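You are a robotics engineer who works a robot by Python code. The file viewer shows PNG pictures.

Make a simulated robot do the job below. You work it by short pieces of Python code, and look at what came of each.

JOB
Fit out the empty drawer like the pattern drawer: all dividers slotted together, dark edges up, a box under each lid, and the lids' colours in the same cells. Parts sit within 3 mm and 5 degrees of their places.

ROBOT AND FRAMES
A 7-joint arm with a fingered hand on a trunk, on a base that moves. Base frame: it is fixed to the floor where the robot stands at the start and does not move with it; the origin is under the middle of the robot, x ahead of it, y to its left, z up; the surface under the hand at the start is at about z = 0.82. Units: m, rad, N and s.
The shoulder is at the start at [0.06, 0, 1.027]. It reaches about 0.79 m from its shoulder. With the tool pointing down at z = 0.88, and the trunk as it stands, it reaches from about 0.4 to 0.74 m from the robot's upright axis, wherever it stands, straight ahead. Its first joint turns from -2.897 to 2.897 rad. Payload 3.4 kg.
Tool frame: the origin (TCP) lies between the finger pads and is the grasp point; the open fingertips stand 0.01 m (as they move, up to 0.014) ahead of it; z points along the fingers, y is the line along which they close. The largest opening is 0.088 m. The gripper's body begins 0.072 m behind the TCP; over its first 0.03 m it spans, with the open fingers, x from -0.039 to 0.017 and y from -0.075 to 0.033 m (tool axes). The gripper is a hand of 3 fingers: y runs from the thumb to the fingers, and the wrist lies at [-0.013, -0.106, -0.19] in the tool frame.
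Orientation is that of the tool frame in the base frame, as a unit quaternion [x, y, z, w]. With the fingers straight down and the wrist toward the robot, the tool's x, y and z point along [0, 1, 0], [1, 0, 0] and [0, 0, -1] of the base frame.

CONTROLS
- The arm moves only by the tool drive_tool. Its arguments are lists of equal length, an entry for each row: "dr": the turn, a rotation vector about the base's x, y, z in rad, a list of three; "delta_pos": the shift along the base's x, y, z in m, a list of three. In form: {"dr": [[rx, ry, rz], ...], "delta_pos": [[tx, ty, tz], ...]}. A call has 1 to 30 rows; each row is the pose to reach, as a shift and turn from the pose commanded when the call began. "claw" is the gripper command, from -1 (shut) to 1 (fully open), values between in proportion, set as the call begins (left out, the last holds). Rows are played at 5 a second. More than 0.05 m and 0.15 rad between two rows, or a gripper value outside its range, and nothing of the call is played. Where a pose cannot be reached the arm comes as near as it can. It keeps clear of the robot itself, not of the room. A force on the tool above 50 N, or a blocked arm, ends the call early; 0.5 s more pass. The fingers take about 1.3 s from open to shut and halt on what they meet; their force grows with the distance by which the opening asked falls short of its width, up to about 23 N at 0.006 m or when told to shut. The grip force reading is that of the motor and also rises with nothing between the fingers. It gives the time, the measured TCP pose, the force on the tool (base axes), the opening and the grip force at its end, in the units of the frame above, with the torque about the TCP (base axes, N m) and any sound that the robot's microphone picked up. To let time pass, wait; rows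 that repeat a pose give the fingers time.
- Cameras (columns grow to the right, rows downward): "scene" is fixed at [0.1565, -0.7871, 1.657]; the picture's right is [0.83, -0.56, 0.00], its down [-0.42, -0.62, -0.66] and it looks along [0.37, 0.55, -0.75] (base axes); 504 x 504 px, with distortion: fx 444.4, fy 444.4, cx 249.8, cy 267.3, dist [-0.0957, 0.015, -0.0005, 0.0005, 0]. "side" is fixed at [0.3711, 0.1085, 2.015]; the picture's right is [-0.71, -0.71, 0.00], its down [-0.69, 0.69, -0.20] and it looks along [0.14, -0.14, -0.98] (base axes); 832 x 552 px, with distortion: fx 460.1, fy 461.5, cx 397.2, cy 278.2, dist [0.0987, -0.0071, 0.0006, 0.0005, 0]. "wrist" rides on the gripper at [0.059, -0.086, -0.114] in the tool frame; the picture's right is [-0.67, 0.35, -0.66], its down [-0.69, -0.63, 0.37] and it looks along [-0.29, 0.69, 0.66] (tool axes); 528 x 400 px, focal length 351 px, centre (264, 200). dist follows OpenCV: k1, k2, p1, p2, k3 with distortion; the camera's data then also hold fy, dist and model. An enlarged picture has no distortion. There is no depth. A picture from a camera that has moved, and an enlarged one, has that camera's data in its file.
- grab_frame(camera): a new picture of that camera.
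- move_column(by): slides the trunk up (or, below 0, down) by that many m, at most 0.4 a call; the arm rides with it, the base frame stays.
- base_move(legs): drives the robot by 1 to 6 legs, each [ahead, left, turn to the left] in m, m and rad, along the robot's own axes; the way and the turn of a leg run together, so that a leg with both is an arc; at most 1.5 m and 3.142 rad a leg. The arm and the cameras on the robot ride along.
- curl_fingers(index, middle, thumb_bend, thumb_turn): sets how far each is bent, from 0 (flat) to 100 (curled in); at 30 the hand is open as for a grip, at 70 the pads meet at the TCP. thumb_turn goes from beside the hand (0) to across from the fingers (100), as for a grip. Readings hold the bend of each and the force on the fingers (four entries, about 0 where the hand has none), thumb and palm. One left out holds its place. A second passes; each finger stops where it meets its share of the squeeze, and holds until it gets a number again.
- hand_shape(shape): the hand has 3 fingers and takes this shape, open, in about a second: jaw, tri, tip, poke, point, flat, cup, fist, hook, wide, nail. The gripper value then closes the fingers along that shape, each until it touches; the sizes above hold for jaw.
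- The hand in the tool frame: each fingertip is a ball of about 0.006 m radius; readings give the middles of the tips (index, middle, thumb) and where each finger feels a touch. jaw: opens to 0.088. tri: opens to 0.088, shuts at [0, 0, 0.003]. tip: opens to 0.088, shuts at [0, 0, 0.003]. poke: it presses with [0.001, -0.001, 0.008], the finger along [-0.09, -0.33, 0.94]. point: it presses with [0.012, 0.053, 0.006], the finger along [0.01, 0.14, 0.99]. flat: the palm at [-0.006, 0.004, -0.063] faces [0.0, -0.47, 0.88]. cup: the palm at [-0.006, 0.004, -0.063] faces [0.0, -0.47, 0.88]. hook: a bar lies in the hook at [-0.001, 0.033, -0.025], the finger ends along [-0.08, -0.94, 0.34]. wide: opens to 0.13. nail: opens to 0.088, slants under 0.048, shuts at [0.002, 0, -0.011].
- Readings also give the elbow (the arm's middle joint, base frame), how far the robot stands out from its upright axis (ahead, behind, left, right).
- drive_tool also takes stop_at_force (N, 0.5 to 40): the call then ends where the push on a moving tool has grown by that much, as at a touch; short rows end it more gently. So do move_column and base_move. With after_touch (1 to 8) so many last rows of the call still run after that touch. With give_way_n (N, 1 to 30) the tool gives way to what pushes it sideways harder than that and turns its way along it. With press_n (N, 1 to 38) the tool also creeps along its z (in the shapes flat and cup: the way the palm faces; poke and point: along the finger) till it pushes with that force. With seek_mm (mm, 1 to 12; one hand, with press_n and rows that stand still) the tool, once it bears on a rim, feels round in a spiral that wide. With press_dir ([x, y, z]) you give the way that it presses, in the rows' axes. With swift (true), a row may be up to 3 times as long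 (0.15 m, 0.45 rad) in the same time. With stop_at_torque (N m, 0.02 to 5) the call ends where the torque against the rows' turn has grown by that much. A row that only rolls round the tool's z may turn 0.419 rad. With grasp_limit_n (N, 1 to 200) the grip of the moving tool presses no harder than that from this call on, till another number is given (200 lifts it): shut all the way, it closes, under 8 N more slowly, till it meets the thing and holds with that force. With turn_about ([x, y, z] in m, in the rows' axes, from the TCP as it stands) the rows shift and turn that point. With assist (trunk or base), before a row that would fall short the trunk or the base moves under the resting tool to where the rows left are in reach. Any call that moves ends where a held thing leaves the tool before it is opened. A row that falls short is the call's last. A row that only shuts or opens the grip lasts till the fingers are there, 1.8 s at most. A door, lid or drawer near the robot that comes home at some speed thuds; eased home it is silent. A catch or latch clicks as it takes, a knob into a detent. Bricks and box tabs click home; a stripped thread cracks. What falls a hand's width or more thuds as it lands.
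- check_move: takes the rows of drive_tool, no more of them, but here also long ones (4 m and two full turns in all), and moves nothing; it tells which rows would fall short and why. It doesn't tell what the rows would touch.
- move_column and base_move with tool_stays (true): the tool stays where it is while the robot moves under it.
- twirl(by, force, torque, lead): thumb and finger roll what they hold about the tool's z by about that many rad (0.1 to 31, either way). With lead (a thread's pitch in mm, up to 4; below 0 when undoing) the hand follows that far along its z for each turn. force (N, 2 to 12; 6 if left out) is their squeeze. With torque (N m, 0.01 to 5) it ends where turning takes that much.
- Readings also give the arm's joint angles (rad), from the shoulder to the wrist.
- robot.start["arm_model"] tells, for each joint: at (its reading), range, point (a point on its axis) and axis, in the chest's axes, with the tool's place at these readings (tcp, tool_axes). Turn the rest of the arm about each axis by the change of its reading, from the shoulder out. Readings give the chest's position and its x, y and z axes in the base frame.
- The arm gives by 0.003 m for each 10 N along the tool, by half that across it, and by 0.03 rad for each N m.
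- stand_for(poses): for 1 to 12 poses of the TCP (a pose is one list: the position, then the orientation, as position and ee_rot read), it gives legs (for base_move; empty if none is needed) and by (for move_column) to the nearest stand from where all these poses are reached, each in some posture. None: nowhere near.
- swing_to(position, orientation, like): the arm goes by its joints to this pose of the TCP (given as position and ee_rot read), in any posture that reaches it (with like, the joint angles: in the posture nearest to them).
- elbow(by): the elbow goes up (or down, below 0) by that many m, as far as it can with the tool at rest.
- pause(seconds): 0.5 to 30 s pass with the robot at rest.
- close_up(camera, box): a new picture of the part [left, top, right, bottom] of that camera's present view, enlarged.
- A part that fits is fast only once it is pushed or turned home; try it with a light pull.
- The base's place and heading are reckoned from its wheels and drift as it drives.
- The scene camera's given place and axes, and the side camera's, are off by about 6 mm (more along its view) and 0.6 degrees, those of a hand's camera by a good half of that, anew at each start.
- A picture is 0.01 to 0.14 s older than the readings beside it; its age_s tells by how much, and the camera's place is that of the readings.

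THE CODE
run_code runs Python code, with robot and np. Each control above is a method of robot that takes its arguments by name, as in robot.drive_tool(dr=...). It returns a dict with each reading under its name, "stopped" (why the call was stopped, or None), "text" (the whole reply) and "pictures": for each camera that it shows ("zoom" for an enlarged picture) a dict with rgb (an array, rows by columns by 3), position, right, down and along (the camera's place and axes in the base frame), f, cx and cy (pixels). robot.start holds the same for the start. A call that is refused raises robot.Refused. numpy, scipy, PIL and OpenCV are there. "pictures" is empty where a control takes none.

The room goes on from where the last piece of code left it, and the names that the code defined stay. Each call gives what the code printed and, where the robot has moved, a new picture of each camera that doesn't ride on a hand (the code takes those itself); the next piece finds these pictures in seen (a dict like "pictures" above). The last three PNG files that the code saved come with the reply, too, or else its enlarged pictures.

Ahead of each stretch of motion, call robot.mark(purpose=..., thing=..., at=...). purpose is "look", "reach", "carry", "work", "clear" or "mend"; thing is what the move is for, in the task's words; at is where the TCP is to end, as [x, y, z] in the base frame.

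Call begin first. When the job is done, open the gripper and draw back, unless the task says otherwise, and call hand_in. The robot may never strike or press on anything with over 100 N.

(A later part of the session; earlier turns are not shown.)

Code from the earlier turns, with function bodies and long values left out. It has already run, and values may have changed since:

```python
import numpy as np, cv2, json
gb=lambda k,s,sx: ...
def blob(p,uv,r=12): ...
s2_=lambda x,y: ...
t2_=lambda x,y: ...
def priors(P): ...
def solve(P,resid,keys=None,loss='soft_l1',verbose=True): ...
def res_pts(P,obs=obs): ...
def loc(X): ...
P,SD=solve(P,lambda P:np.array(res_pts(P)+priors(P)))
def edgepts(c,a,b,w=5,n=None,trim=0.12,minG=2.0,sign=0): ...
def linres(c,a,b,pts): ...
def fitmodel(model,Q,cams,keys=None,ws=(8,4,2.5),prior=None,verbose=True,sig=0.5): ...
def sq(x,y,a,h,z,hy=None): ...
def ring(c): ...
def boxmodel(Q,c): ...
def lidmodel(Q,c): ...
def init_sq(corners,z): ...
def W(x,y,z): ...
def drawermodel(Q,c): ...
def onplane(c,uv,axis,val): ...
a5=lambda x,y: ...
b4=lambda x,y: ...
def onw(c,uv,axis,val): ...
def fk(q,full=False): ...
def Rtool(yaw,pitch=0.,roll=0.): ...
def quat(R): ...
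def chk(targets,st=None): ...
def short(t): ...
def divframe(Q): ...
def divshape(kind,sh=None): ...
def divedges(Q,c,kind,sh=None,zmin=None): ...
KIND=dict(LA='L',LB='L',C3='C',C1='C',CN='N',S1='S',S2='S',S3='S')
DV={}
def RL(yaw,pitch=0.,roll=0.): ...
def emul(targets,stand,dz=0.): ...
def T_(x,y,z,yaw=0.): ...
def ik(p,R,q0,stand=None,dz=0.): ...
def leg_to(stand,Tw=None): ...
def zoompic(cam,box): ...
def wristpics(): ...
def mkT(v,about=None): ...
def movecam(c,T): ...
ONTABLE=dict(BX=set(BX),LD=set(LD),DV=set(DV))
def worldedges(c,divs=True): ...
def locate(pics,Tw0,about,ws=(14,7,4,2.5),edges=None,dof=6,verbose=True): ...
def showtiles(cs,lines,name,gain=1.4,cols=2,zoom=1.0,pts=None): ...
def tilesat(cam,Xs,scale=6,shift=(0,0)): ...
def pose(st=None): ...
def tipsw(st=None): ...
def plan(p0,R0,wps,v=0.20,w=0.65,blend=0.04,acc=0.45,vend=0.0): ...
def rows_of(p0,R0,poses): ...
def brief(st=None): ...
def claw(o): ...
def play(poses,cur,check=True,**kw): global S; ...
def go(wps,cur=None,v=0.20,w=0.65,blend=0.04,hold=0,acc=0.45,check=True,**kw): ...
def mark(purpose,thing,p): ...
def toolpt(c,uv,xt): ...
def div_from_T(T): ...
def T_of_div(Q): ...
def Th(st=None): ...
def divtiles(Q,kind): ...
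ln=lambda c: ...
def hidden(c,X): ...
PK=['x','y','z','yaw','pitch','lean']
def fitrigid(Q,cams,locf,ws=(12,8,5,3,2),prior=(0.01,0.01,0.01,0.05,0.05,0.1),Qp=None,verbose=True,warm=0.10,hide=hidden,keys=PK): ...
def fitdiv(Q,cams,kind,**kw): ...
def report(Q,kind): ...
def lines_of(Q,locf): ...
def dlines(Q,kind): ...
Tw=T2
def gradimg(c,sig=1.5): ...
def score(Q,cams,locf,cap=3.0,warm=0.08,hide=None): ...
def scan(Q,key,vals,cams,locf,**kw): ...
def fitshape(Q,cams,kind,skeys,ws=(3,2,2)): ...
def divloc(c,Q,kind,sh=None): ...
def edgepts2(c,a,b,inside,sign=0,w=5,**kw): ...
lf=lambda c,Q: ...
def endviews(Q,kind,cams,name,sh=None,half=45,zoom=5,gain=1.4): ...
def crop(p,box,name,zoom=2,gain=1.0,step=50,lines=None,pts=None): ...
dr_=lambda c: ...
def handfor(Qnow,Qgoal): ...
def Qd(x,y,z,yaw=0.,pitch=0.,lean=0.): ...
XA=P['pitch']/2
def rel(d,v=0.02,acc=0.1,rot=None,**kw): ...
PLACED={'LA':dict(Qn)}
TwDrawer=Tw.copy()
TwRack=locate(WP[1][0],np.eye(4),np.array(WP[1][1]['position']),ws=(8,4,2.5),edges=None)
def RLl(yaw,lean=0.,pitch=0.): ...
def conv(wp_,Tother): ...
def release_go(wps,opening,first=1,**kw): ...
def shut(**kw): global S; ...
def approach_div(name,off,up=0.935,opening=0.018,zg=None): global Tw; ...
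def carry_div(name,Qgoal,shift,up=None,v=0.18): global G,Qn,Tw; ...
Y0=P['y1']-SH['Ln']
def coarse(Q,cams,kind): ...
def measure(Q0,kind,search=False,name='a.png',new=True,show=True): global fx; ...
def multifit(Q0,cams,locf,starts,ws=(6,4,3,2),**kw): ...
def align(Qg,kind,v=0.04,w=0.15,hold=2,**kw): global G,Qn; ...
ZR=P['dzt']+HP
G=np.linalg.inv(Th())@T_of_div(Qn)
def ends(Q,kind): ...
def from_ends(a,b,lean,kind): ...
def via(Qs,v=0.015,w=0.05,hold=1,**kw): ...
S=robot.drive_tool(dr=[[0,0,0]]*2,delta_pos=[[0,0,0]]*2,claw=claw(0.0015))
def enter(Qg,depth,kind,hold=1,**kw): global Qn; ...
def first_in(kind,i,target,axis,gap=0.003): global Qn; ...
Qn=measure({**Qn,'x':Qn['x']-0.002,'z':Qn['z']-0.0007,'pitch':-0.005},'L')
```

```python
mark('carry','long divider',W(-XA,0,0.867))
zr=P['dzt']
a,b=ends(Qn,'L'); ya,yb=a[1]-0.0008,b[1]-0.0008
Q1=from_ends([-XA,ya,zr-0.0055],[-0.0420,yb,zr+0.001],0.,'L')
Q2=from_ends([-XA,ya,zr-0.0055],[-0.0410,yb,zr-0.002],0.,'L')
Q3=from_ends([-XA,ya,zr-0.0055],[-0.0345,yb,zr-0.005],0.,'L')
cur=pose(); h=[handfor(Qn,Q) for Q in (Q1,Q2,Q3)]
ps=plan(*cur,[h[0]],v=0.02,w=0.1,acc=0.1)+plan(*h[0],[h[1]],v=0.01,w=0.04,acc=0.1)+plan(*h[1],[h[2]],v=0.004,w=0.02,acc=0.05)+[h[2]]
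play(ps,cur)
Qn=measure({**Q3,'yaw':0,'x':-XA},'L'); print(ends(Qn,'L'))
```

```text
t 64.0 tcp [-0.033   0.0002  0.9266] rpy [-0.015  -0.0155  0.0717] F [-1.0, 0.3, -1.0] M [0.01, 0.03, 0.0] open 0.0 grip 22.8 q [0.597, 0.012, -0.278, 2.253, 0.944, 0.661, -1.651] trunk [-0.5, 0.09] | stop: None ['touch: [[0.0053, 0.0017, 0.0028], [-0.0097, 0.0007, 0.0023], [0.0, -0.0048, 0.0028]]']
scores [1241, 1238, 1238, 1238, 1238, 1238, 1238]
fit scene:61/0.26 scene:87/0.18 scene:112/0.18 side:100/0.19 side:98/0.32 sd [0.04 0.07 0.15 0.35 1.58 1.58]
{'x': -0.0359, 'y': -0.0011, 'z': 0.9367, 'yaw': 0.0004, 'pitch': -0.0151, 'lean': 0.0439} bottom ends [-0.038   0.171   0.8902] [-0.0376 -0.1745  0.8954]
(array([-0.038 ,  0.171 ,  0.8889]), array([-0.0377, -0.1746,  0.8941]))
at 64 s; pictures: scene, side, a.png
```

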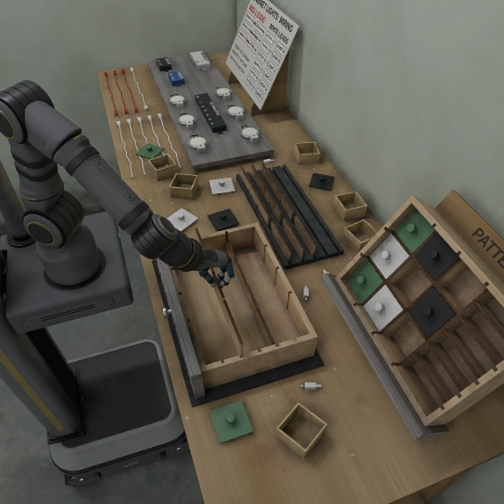

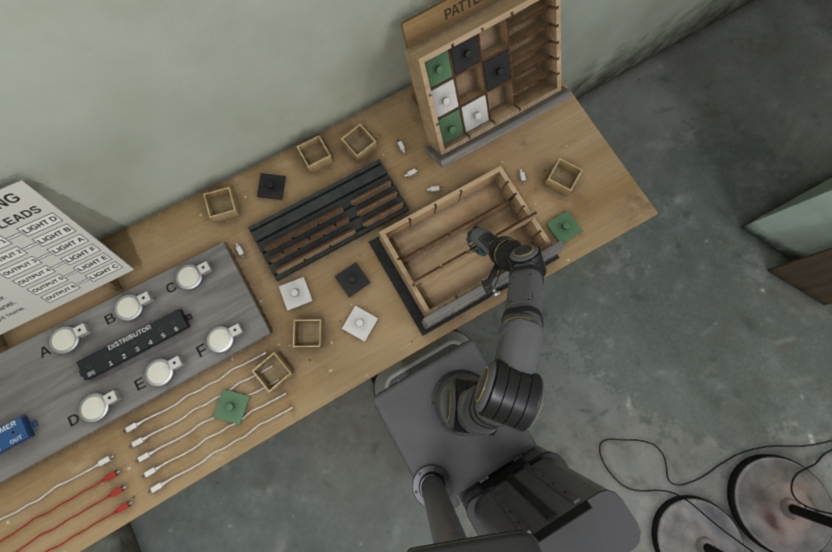

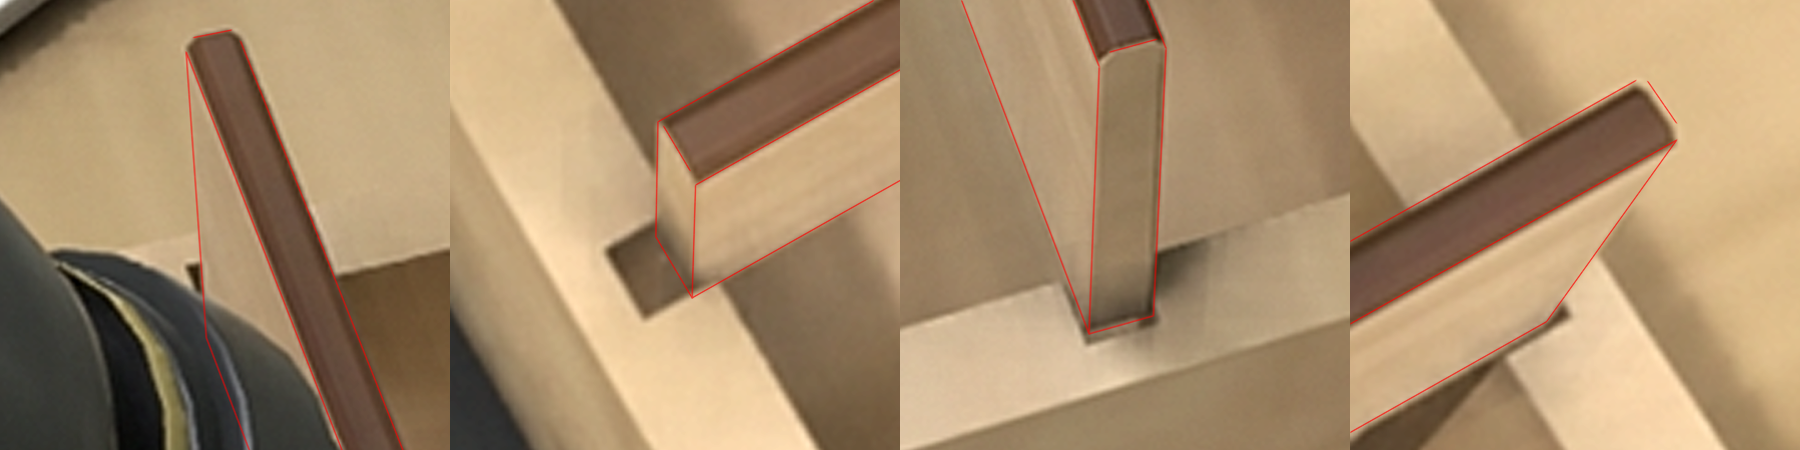

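```python
ZF=0.8762
def slide(Qg,kind,zstop,d0=0.008,v=0.025,**kw):
    global Qn
    a=handfor(Qn,{**Qg,'z':Qn['z']-d0}); b=handfor(Qn,{**Qg,'z':zstop})
    go([a,b],v=v,w=0.12,acc=0.15,blend=0.004,hold=1,stop_at_force=4,**kw)
    Qn=measure({**Qg,'z':zstop+max(0,loc(pose()[0])[2]-b[0][2])},kind); print(ends(Qn,kind))
slide(Qd(-XA,Y0,0),'L',ZF+0.005)
```

```text
t 67.0 tcp [-0.0361  0.0021  0.8726] rpy [-0.0061 -0.0616  0.0674] F [-0.7, 0.8, -0.6] M [-0.01, -0.03, -0.12] open 0.0 grip 23.0 q [0.635, 0.168, -0.274, 2.321, 1.314, 0.632, -2.065] trunk [-0.5, 0.09] | stop: None ['touch: [[0.0073, 0.0025, 0.003], [-0.0104, 0.0016, 0.0037], [-0.0002, -0.0039, 0.0026]]']
scores [1155, 1155, 1155, 1155, 1155, 1155, 1155]
fit scene:58/0.32 scene:90/0.22 scene:71/0.11 side:91/0.23 side:103/0.20 sd [0.04 0.1  0.2  0.45 2.09 1.79]
{'x': -0.0376, 'y': 0.0001, 'z': 0.881, 'yaw': 0.0004, 'pitch': -0.0323, 'lean': 0.0009} bottom ends [-0.0378  0.1714  0.8314] [-0.0376 -0.174   0.8426]
(array([-0.0378,  0.1714,  0.8301]), array([-0.0376, -0.1741,  0.8413]))
at 67 s; pictures: scene, side, a.png
```

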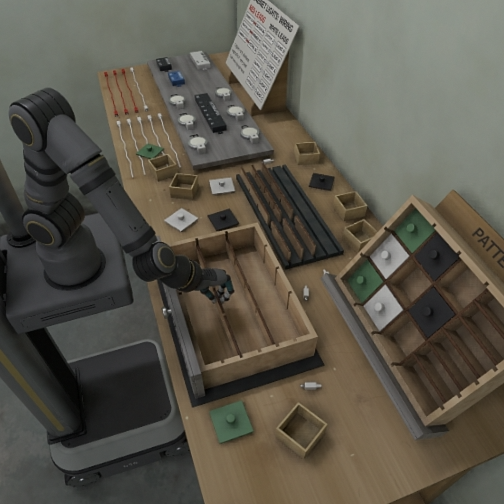

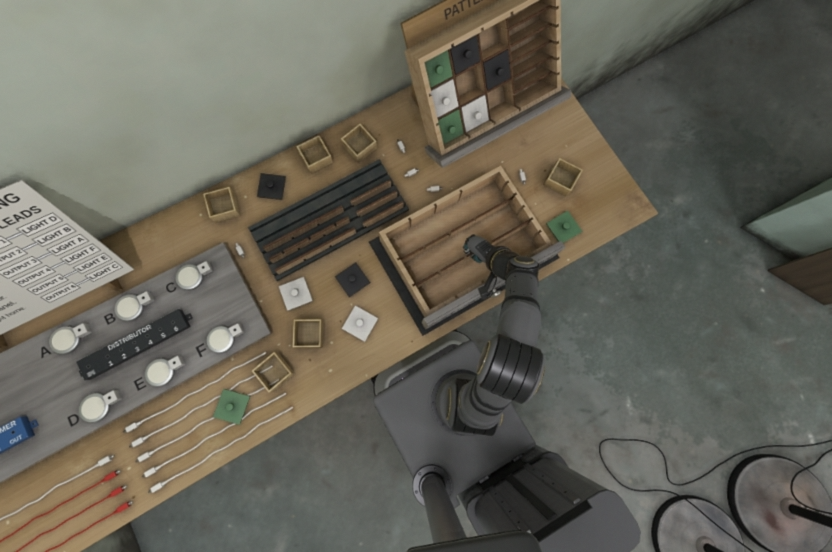

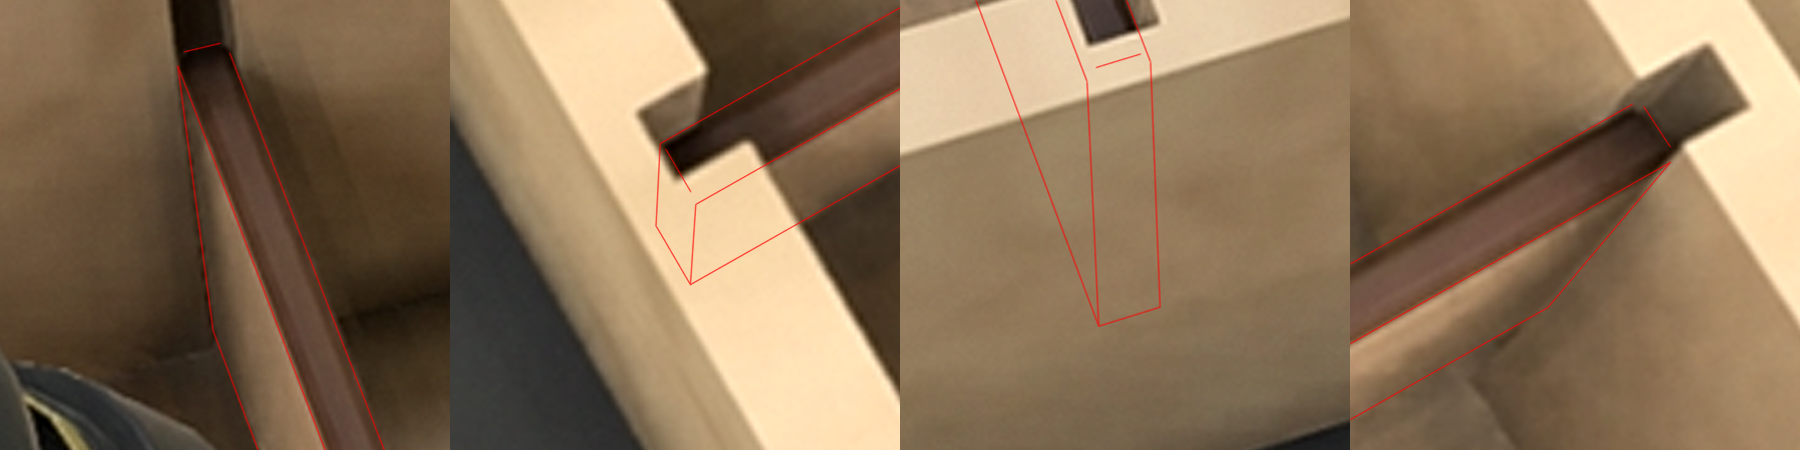

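```python
rel([-0.0003,0.0002,-0.0075],v=0.012,rot=[0.012,0,0],stop_at_force=4)
Qn=measure(Qd(-XA,Y0,ZF),'L'); print(ends(Qn,'L'))
```

```text
t 68.7 tcp [-0.0368  0.0014  0.8668] rpy [ 0.004  -0.0648  0.0742] F [-1.3, -0.7, 1.0] M [0.03, 0.01, -0.09] open 0.0 grip 22.7 q [0.642, 0.192, -0.274, 2.318, 1.34, 0.646, -2.096] trunk [-0.5, 0.09] | stop: stopped in row 4: the force on the tool changed by as much as was asked; the commanded pose now lies on the row's line, as far along as the tool got ['touch: [[0.007, 0.0018, 0.0033], [-0.0081, 0.0013, 0.003], [0.0002, -0.0046, 0.0018]]', "stopped in row 4: the force on the tool changed by as much as was asked; the commanded pose now lies on the row's line, as far along as the tool got"]
scores [1153, 1153, 1153, 1153, 1153, 1153, 1153]
fit scene:60/0.24 scene:93/0.18 scene:65/0.10 side:92/0.35 side:105/0.26 sd [0.04 0.1  0.21 0.45 2.48 1.98]
{'x': -0.0377, 'y': -0.0001, 'z': 0.8759, 'yaw': 0.0009, 'pitch': -0.0003, 'lean': 0.0012} bottom ends [-0.0379  0.1727  0.8318] [-0.0376 -0.1729  0.8319]
(array([-0.0379,  0.1727,  0.8305]), array([-0.0376, -0.1729,  0.8306]))
at 69 s; pictures: scene, side, a.png
```

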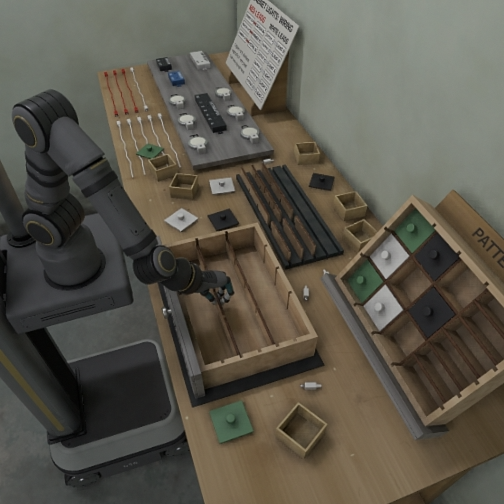

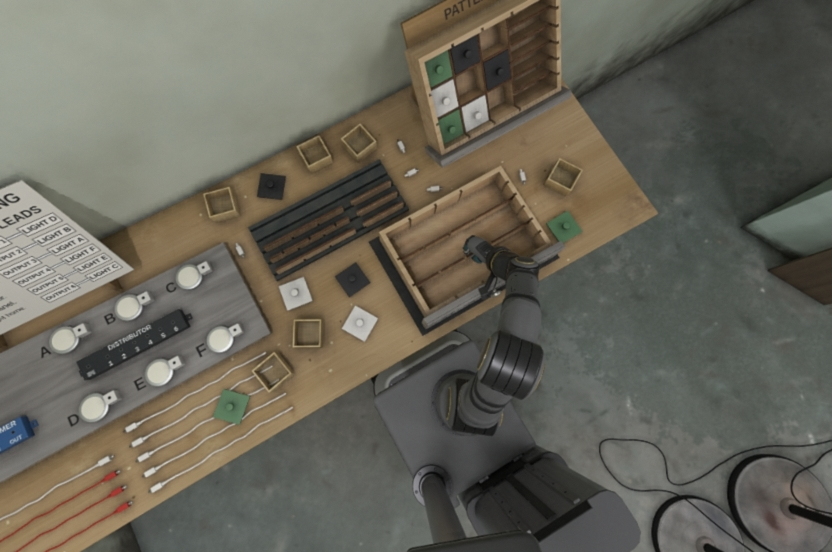

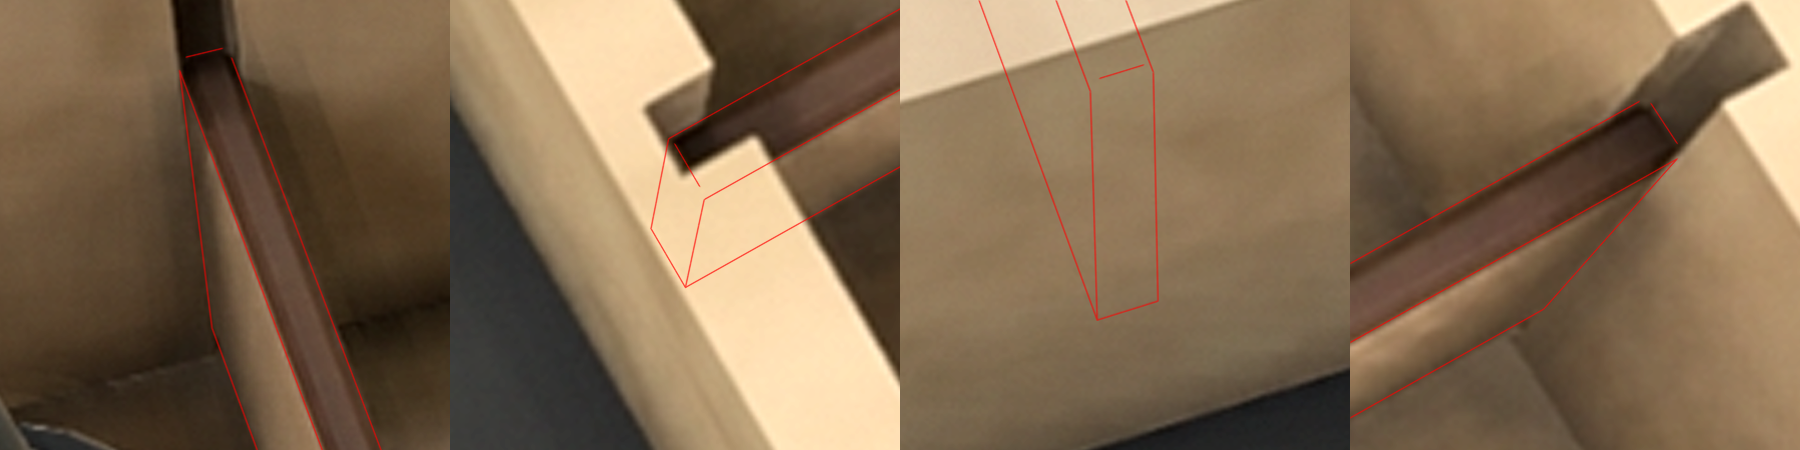

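```python
PLACED['LB']=dict(Qn)
LEAN=-0.08; GZ=0.8605
NAMES={'L':'long divider','C':'cross divider','N':'notched cross divider','S':'short divider'}
def approach_div(name,off,up=0.935,opening=0.0145,zg=None,prev=None):
    global Tw
    d=DV[name]; p,R=pose(); l=loc(p); Rg=RLl(0,LEAN); zg=zg or GZ
    tgt=conv((W(d['x']+0.0010,d['y']+off,zg),Rg),TwRack)
    mark('reach',NAMES[KIND[name]],tgt[0])
    release_go([(W(l[0],l[1],up),R),(tgt[0]+[0,0,up-zg-0.01],tgt[1]),tgt],opening,blend=[0.025,0.022])
    Tw=TwRack.copy(); brief()
mark('clear','long divider',pose()[0]+[0,0,0.06])
approach_div('C3',0.0)
fx=tilesat('scene',[pose()[0]]); showtiles(fx,None,'b.png',pts=tipsw(),zoom=2,cols=1)
PLACED['LB']=measure(PLACED['LB'],'L')
```

```text
t 74.3 tcp [0.2419 0.3418 0.8609] rpy [-0.0008 -0.067   0.0031] F [0.0, 0.0, 0.7] M [-0.01, 0.0, -0.01] open 0.0132 grip 0.1 q [-0.517, 0.771, -0.379, 1.454, 0.166, 0.258, 0.19] trunk [-0.5, 0.09] | stop: None []
t 74.3 tcp [0.2416 0.3418 0.8605] rpy [-0.0013 -0.0777  0.0007] F [0.0, 0.0, 0.7] M [-0.01, 0.0, -0.01] open 0.0132 grip 0.1 q [-0.517, 0.771, -0.379, 1.454, 0.166, 0.258, 0.19] trunk [-0.5, 0.09] | stop: None []
scores [1459, 1459, 1459, 1459, 1459, 1459, 1459]
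fit scene:96/0.17 scene:128/0.17 scene:70/0.05 side:104/0.33 side:126/0.22 sd [0.04 0.08 0.15 0.38 1.86 1.38]
{'x': -0.0377, 'y': -0.0001, 'z': 0.876, 'yaw': 0.0007, 'pitch': -0.0006, 'lean': 0.001} bottom ends [-0.0379  0.1727  0.8319] [-0.0377 -0.1729  0.8321]
at 74 s; pictures: scene, side, b.png, a.png
```

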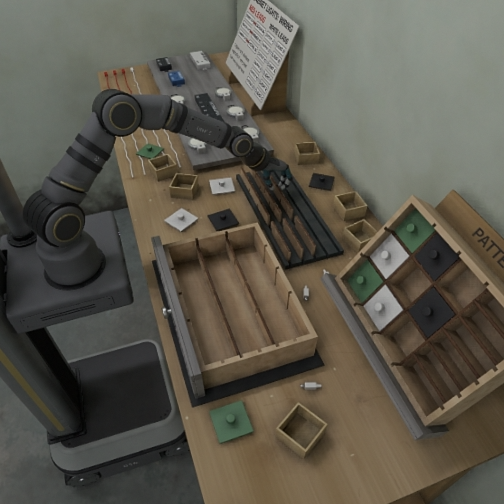

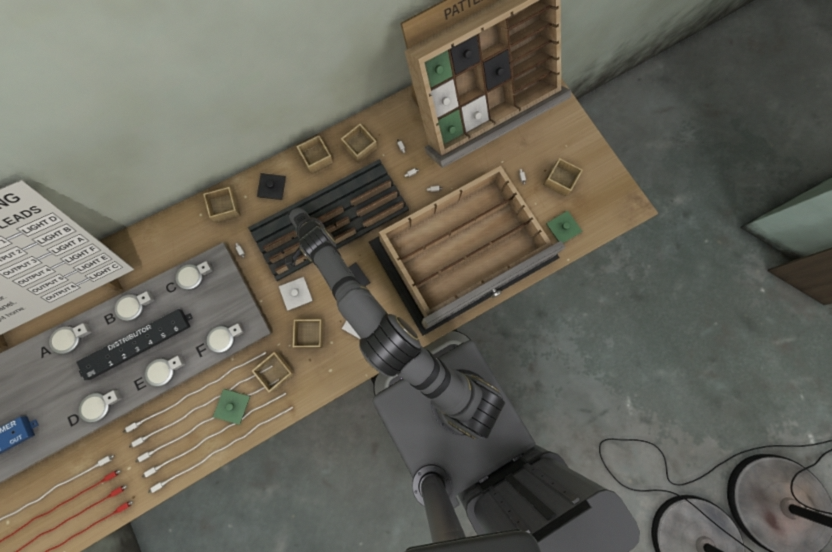

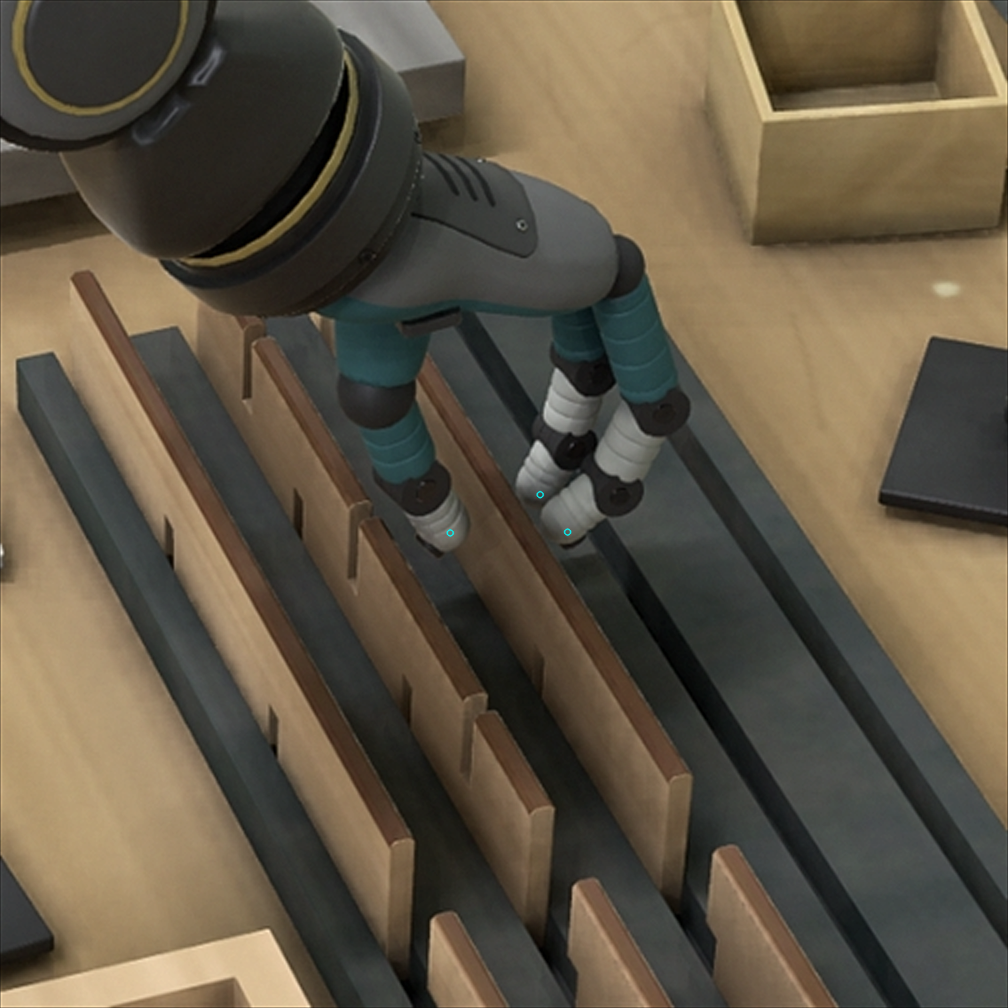

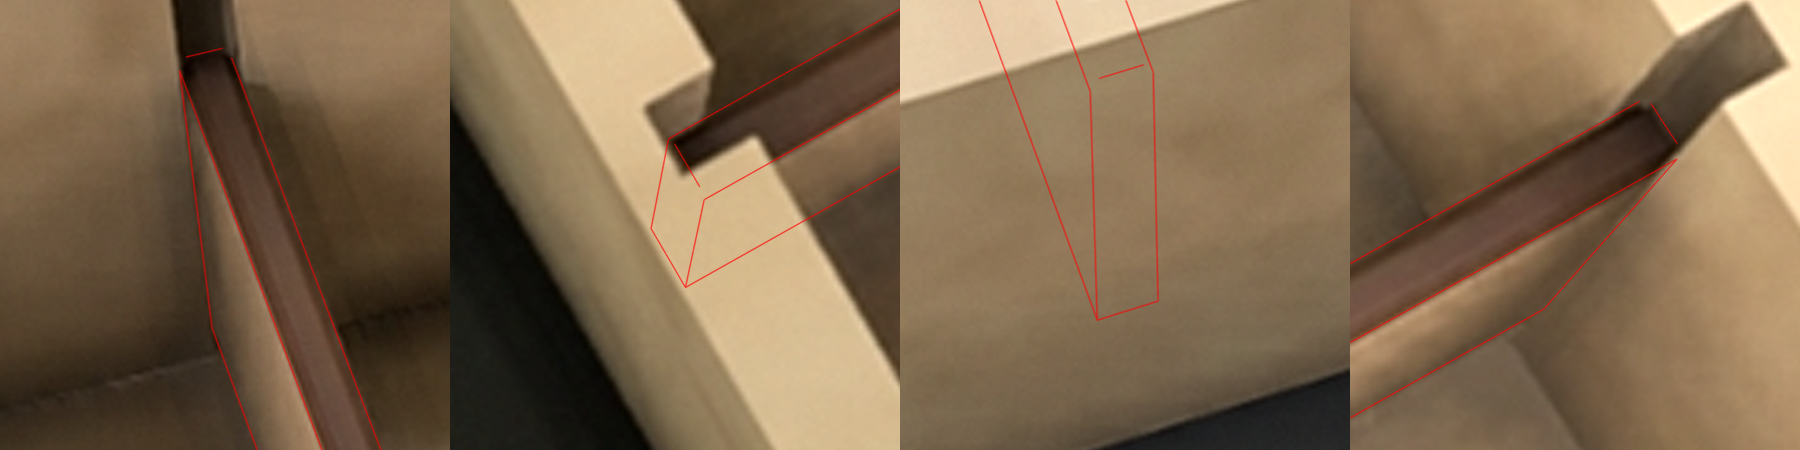

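```python
def carry_div(name,Qgoal,shift=(0,0),up=None,v=0.18,w=0.55,meas=True):
    global Tw,G,Qn
    kind=KIND[name]; d={k:DV[name][k] for k in PK}; d.update(yaw=0.,pitch=shift[0],lean=0.,y=d['y']+shift[1])
    G=np.linalg.inv(Th())@T_of_div(d); ONTABLE['DV'].discard(name)
    p,R=pose(); T=T_of_div(Qgoal)@np.linalg.inv(G); tgt=conv((T[:3,3],T[:3,:3]),TwDrawer); up=up or 0.960
    mark('carry',NAMES[kind],[tgt[0][0],tgt[0][1],0.868])
    go([(np.r_[p[:2],up],R),(np.r_[tgt[0][:2],up],tgt[1]),tgt],blend=[0.035,0.012],v=v,w=w,hold=2)
    Tw=TwDrawer.copy(); print(S['fingertips'],S['finger forces'])
    if meas: Qn=measure(div_from_T(Th()@G),kind,search=True); print(ends(Qn,kind))
YC=[P['y1']-k*P['pitch'] for k in range(3)]
shut()
carry_div('C3',Qd(0,YC[0],ZR+0.009,yaw=-np.pi/2))
showtiles(fx,dlines(Qn,'C'),'b.png',cols=3,zoom=1.0)
```

```text
t 75.5 tcp [0.2415 0.3417 0.8604] rpy [-0.0012 -0.0777 -0.0021] F [-0.2, 0.5, 0.0] M [0.03, 0.0, 0.01] open 0.0 grip 22.7 q [-0.517, 0.771, -0.379, 1.456, 0.166, 0.26, 0.192] trunk [-0.5, 0.09] | stop: None ['mean force: [-0.13, -0.21, 0.39]', 'touch: [[0.0055, 0.002, 0.0035], [-0.0103, 0.0025, 0.0035], [0.0011, -0.0038, 0.0027]]']
[14.9, 7.2, 0.0, 0.0, 22.1, 0.0] [[0.0073, 0.0054, 0.0037], [-0.0109, 0.0054, 0.0027], [0.0008, -0.007, 0.0032]]
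t 80.1 tcp [-0.0011  0.0966  0.9391] rpy [ 0.0131 -0.0807 -1.5784] F [0.3, -0.4, 0.5] M [-0.02, 0.01, 0.03] open 0.0 grip 22.4 q [-1.36, 0.649, -1.576, 2.15, -0.082, 0.85, 1.468] trunk [-0.5, 0.09] | stop: None ['mean force: [0.45, -0.04, -0.4]', 'touch: [[0.0056, 0.0019, 0.0039], [-0.008, 0.0021, 0.0028], [0.0004, -0.0048, 0.0031]]']
[[0.0063, 0.0054, 0.0037], [-0.008, 0.0059, 0.0034], [0.0013, -0.0072, 0.002]] [15.4, 7.3, 0.0, 0.0, 22.8, 0.0]
scores [657, 657, 657, 657, 657, 657, 657]
fit scene:90/0.10 scene:110/0.18 side:100/0.09 sd [0.06 0.05 0.07 0.68 1.19 2.19]
{'x': -0.0012, 'y': 0.0951, 'z': 0.9477, 'yaw': -1.5509, 'pitch': -0.02, 'lean': 0.0137} bottom ends [0.1125 0.098  0.9014] [-0.1166  0.0934  0.906 ]
(array([0.1124, 0.0981, 0.9001]), array([-0.1166,  0.0934,  0.9047]))
at 80 s; pictures: scene, side, a.png
```

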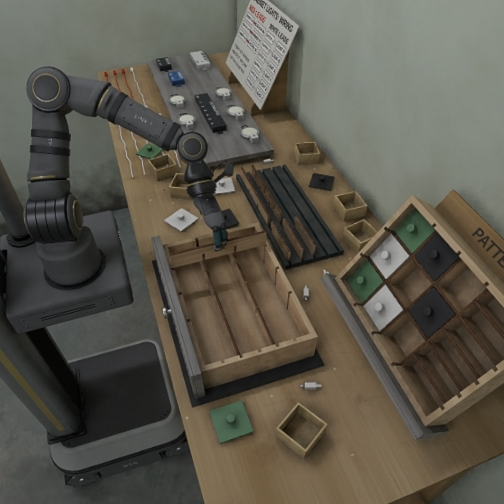

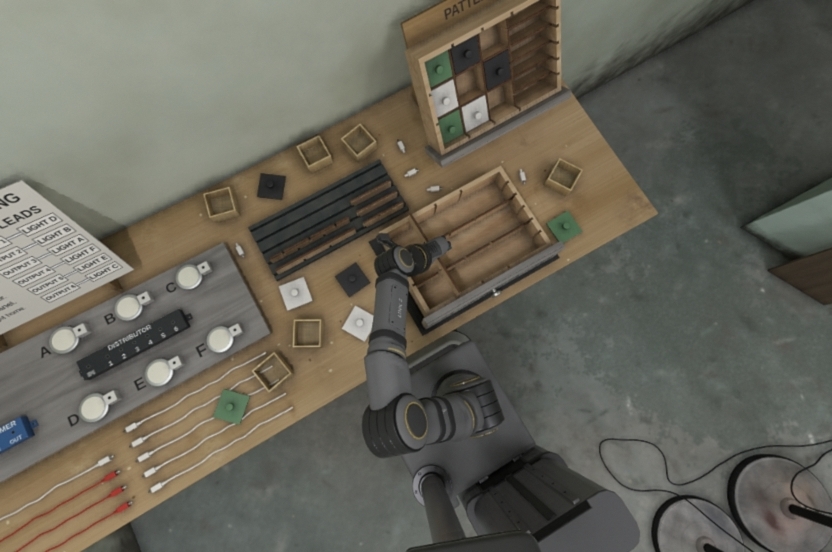

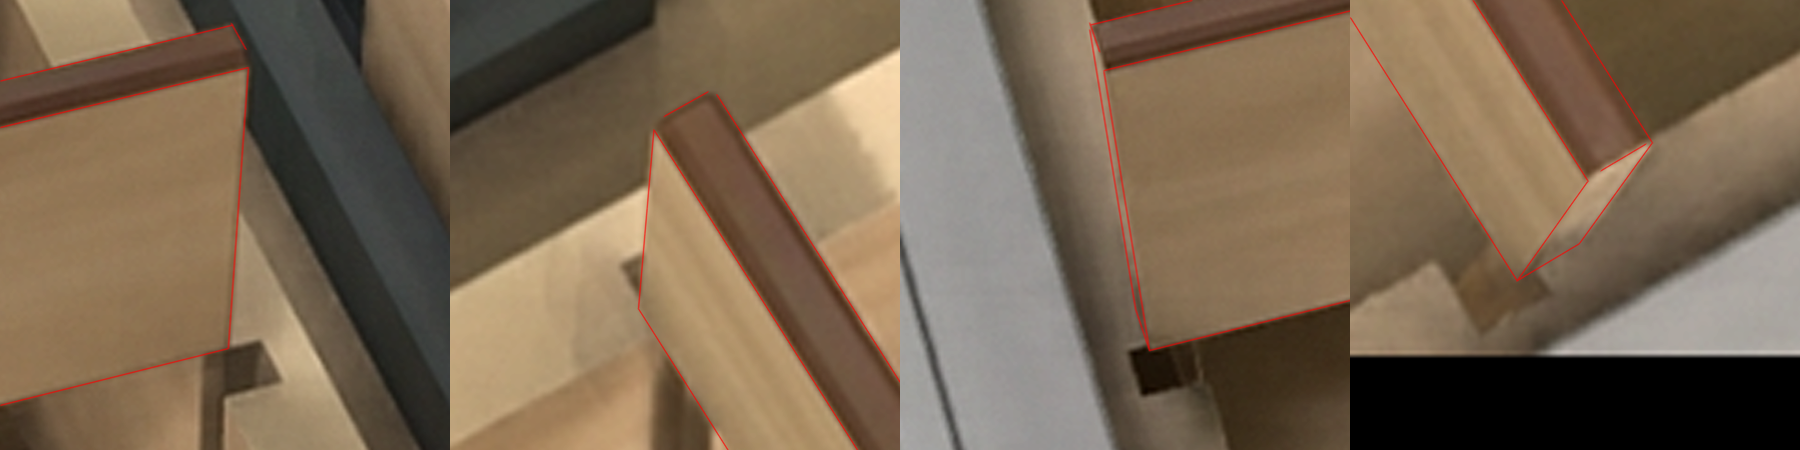

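```python
def trim(Qg,kind,dz=0.0015):
    """correct a little above, then end with a plain descent"""
    global Qn
    via([{**Qg,'z':Qg['z']+dz},Qg],hold=2,v=0.02,w=0.08); Qn=measure(Qg,kind); print(ends(Qn,kind))
trim(Qd(0,YC[0],ZR+0.0028,yaw=-np.pi/2),'C')
```

```text
t 82.0 tcp [0.001  0.0957 0.9384] rpy [ 0.0222 -0.0856 -1.5983] F [0.1, -0.9, -0.2] M [-0.04, 0.0, -0.01] open 0.0 grip 23.3 q [-1.354, 0.667, -1.564, 2.154, -0.07, 0.841, 1.494] trunk [-0.5, 0.09] | stop: None ['mean force: [-0.22, 0.07, -0.7]', 'touch: [[0.0054, 0.0015, 0.0049], [-0.0082, 0.0016, 0.0025], [0.0014, -0.0036, 0.0029]]']
[[0.0052, 0.0055, 0.0033], [-0.008, 0.0059, 0.0034], [0.0013, -0.0072, 0.002]]
scores [651, 651, 651, 651, 651, 651, 651]
fit scene:90/0.15 scene:83/0.19 side:93/0.11 sd [0.07 0.06 0.07 0.7  1.24 2.31]
{'x': 0.0002, 'y': 0.0957, 'z': 0.9448, 'yaw': -1.6098, 'pitch': -0.0121, 'lean': 0.004} bottom ends [0.1141 0.0914 0.8995] [-0.1148  0.1004  0.9022]
(array([0.1141, 0.0915, 0.8982]), array([-0.1148,  0.1004,  0.9009]))
at 82 s; pictures: scene, side, a.png
```

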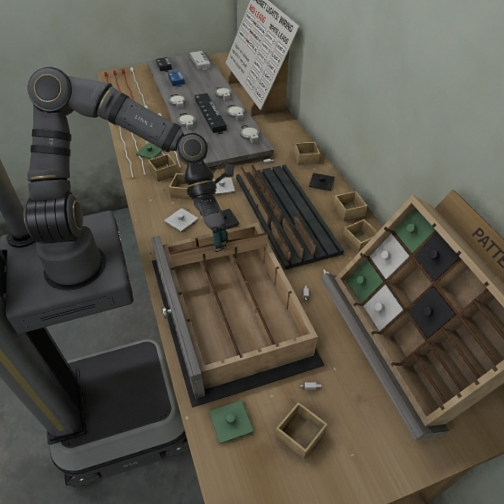

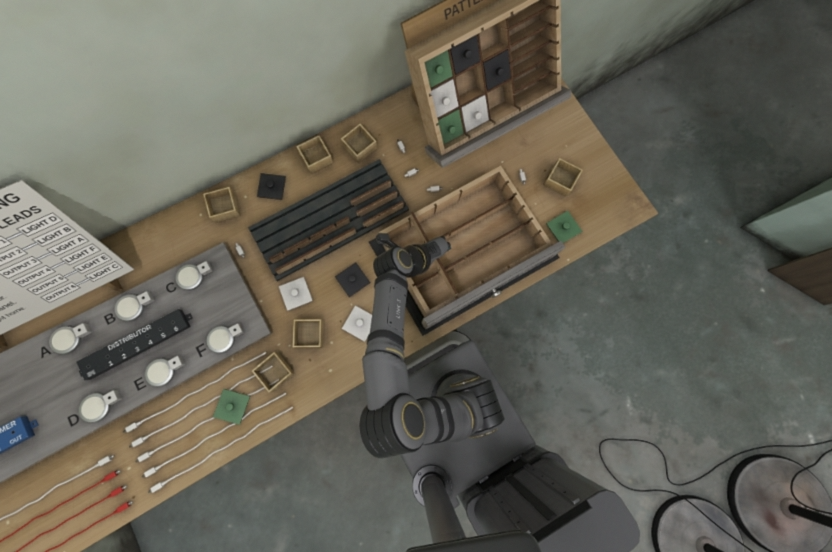

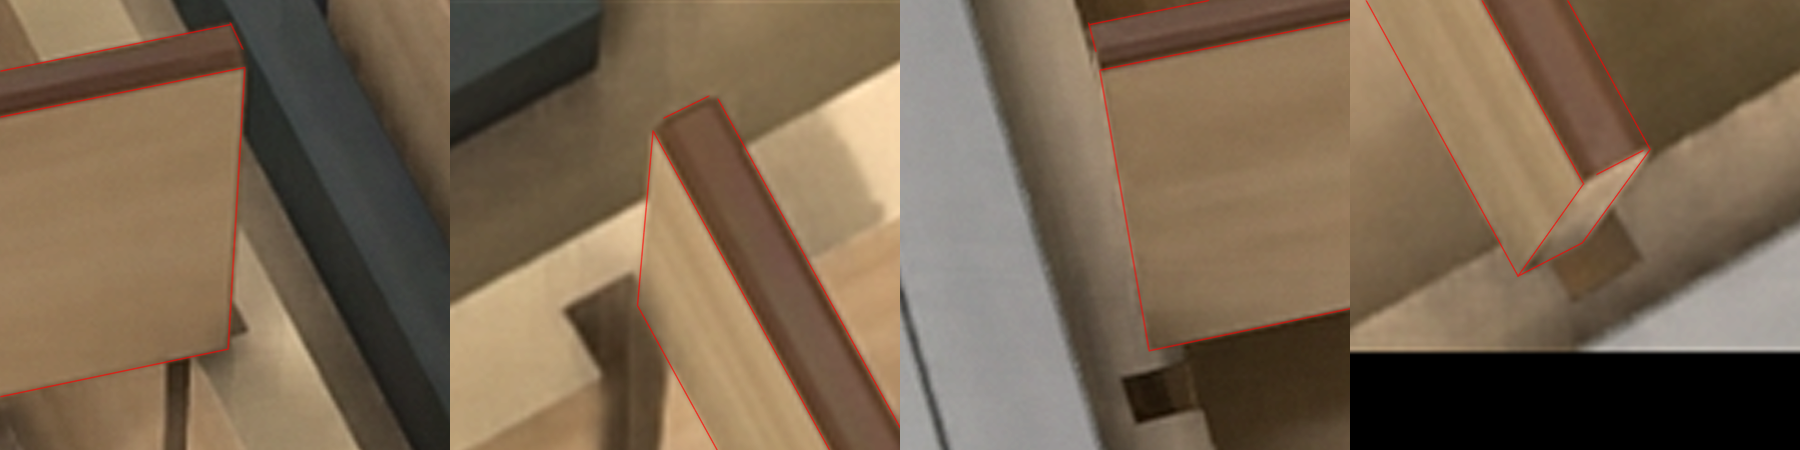

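```python
trim(Qd(0,YC[0],ZR+0.0026,yaw=-np.pi/2),'C',dz=0.001)
```

```text
t 83.6 tcp [0.0011 0.0968 0.9394] rpy [ 0.0357 -0.0919 -1.5647] F [-0.5, 0.1, -0.5] M [-0.02, -0.04, -0.01] open 0.0 grip 23.6 q [-1.391, 0.663, -1.59, 2.182, -0.079, 0.801, 1.489] trunk [-0.5, 0.09] | stop: None ['mean force: [-0.46, -0.27, -0.58]', 'touch: [[0.0047, 0.0013, 0.0024], [-0.0094, 0.0028, 0.0032], [0.0014, -0.0047, 0.0033]]']
[[0.0052, 0.0055, 0.0033], [-0.0101, 0.0049, 0.0022], [0.0011, -0.0071, 0.003]]
scores [646, 646, 646, 646, 646, 646, 646]
fit scene:94/0.13 scene:85/0.20 side:93/0.09 sd [0.06 0.06 0.07 0.71 1.26 2.35]
{'x': -0.0003, 'y': 0.0967, 'z': 0.9448, 'yaw': -1.594, 'pitch': 0.0059, 'lean': -0.0021} bottom ends [0.1145 0.094  0.9015] [-0.1146  0.0993  0.9002]
(array([0.1145, 0.094 , 0.9002]), array([-0.1146,  0.0993,  0.8989]))
at 84 s; pictures: scene, side, a.png
```

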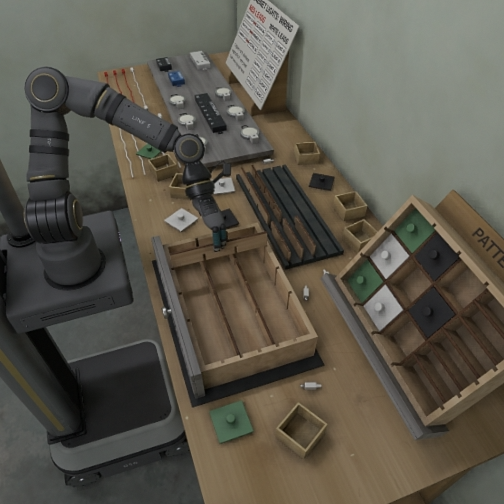

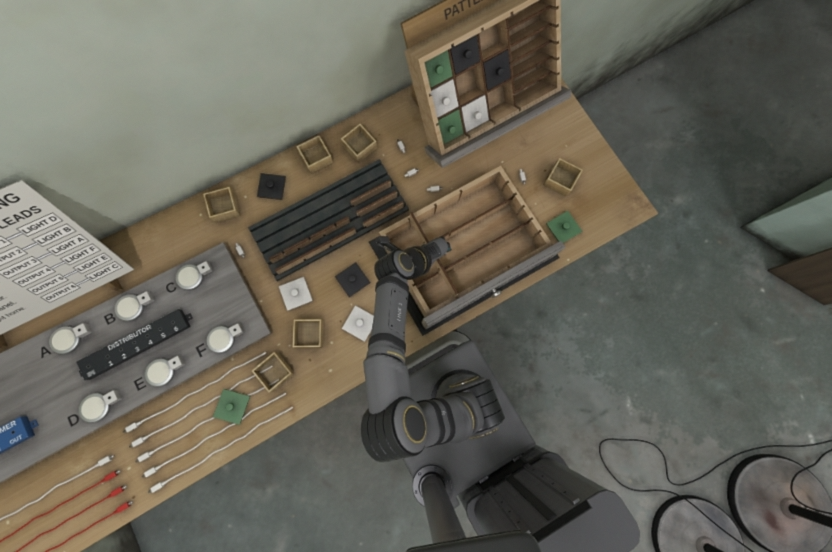

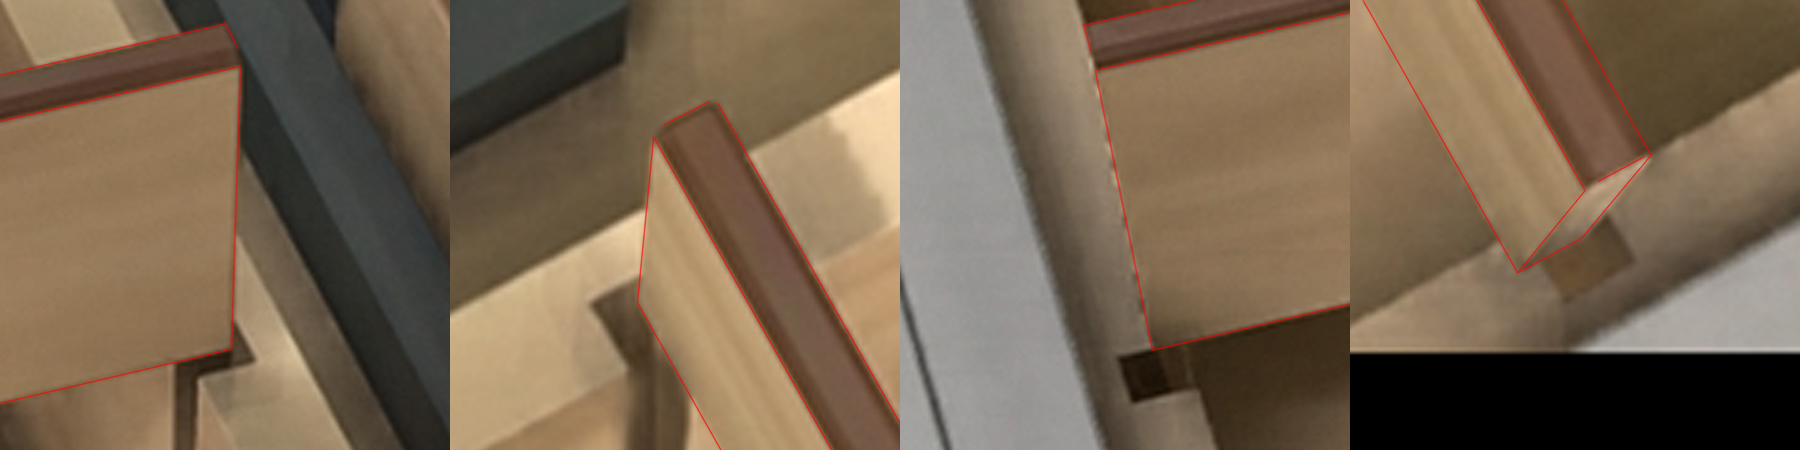

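```python
def land_sweep(Qg,kind,axis,sgn,c=0.0035,over=0.0038,pre=0.0006,deep=0.0026,v=0.006):
    """Qg: the pose in line with the grooves; starts c before them and slides along sgn*axis"""
    global Qn
    k='xy'[axis]; at=lambda s,z:{**Qg,k:Qg[k]+sgn*s,'z':z}
    cur=pose(); h=[handfor(Qn,Q) for Q in (at(-c,ZR+0.0025),at(-c,ZR-pre),at(over,ZR-deep))]
    ps=plan(*cur,[h[0]],v=0.025,w=0.1,acc=0.12)+plan(*h[0],[h[1]],v=0.012,w=0.05,acc=0.1)+plan(*h[1],[h[2]],v=v,w=0.05,acc=0.05)+[h[2]]
    play(ps,cur,stop_at_force=9)
    Qn=measure({**at(over,ZR-deep+0.0005)},kind,search=True); print(ends(Qn,kind))
land_sweep(Qd(0,YC[0],0,yaw=-np.pi/2),'C',1,+1)
```

```text
t 87.1 tcp [0.0026 0.0993 0.9329] rpy [ 0.0282 -0.091  -1.538 ] F [-0.7, -0.7, 0.6] M [-0.05, 0.04, -0.1] open 0.0 grip 23.1 q [-1.388, 0.665, -1.573, 2.194, -0.079, 0.78, 1.48] trunk [-0.5, 0.09] | stop: None ['touch: [[0.0047, 0.0025, 0.0039], [-0.0104, 0.0013, 0.0029], [-0.0003, -0.0037, 0.0036]]']
scores [633, 633, 633, 633, 633, 633, 633]
fit scene:92/0.16 scene:99/0.18 side:85/0.06 sd [0.06 0.06 0.07 0.72 1.21 2.3 ]
{'x': -0.0001, 'y': 0.1, 'z': 0.9385, 'yaw': -1.5715, 'pitch': -0.0253, 'lean': -0.0813} bottom ends [0.1133 0.0961 0.8918] [-0.1157  0.0967  0.8976]
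(array([0.1132, 0.096 , 0.8905]), array([-0.1158,  0.0966,  0.8963]))
at 87 s; pictures: scene, side, a.png
```

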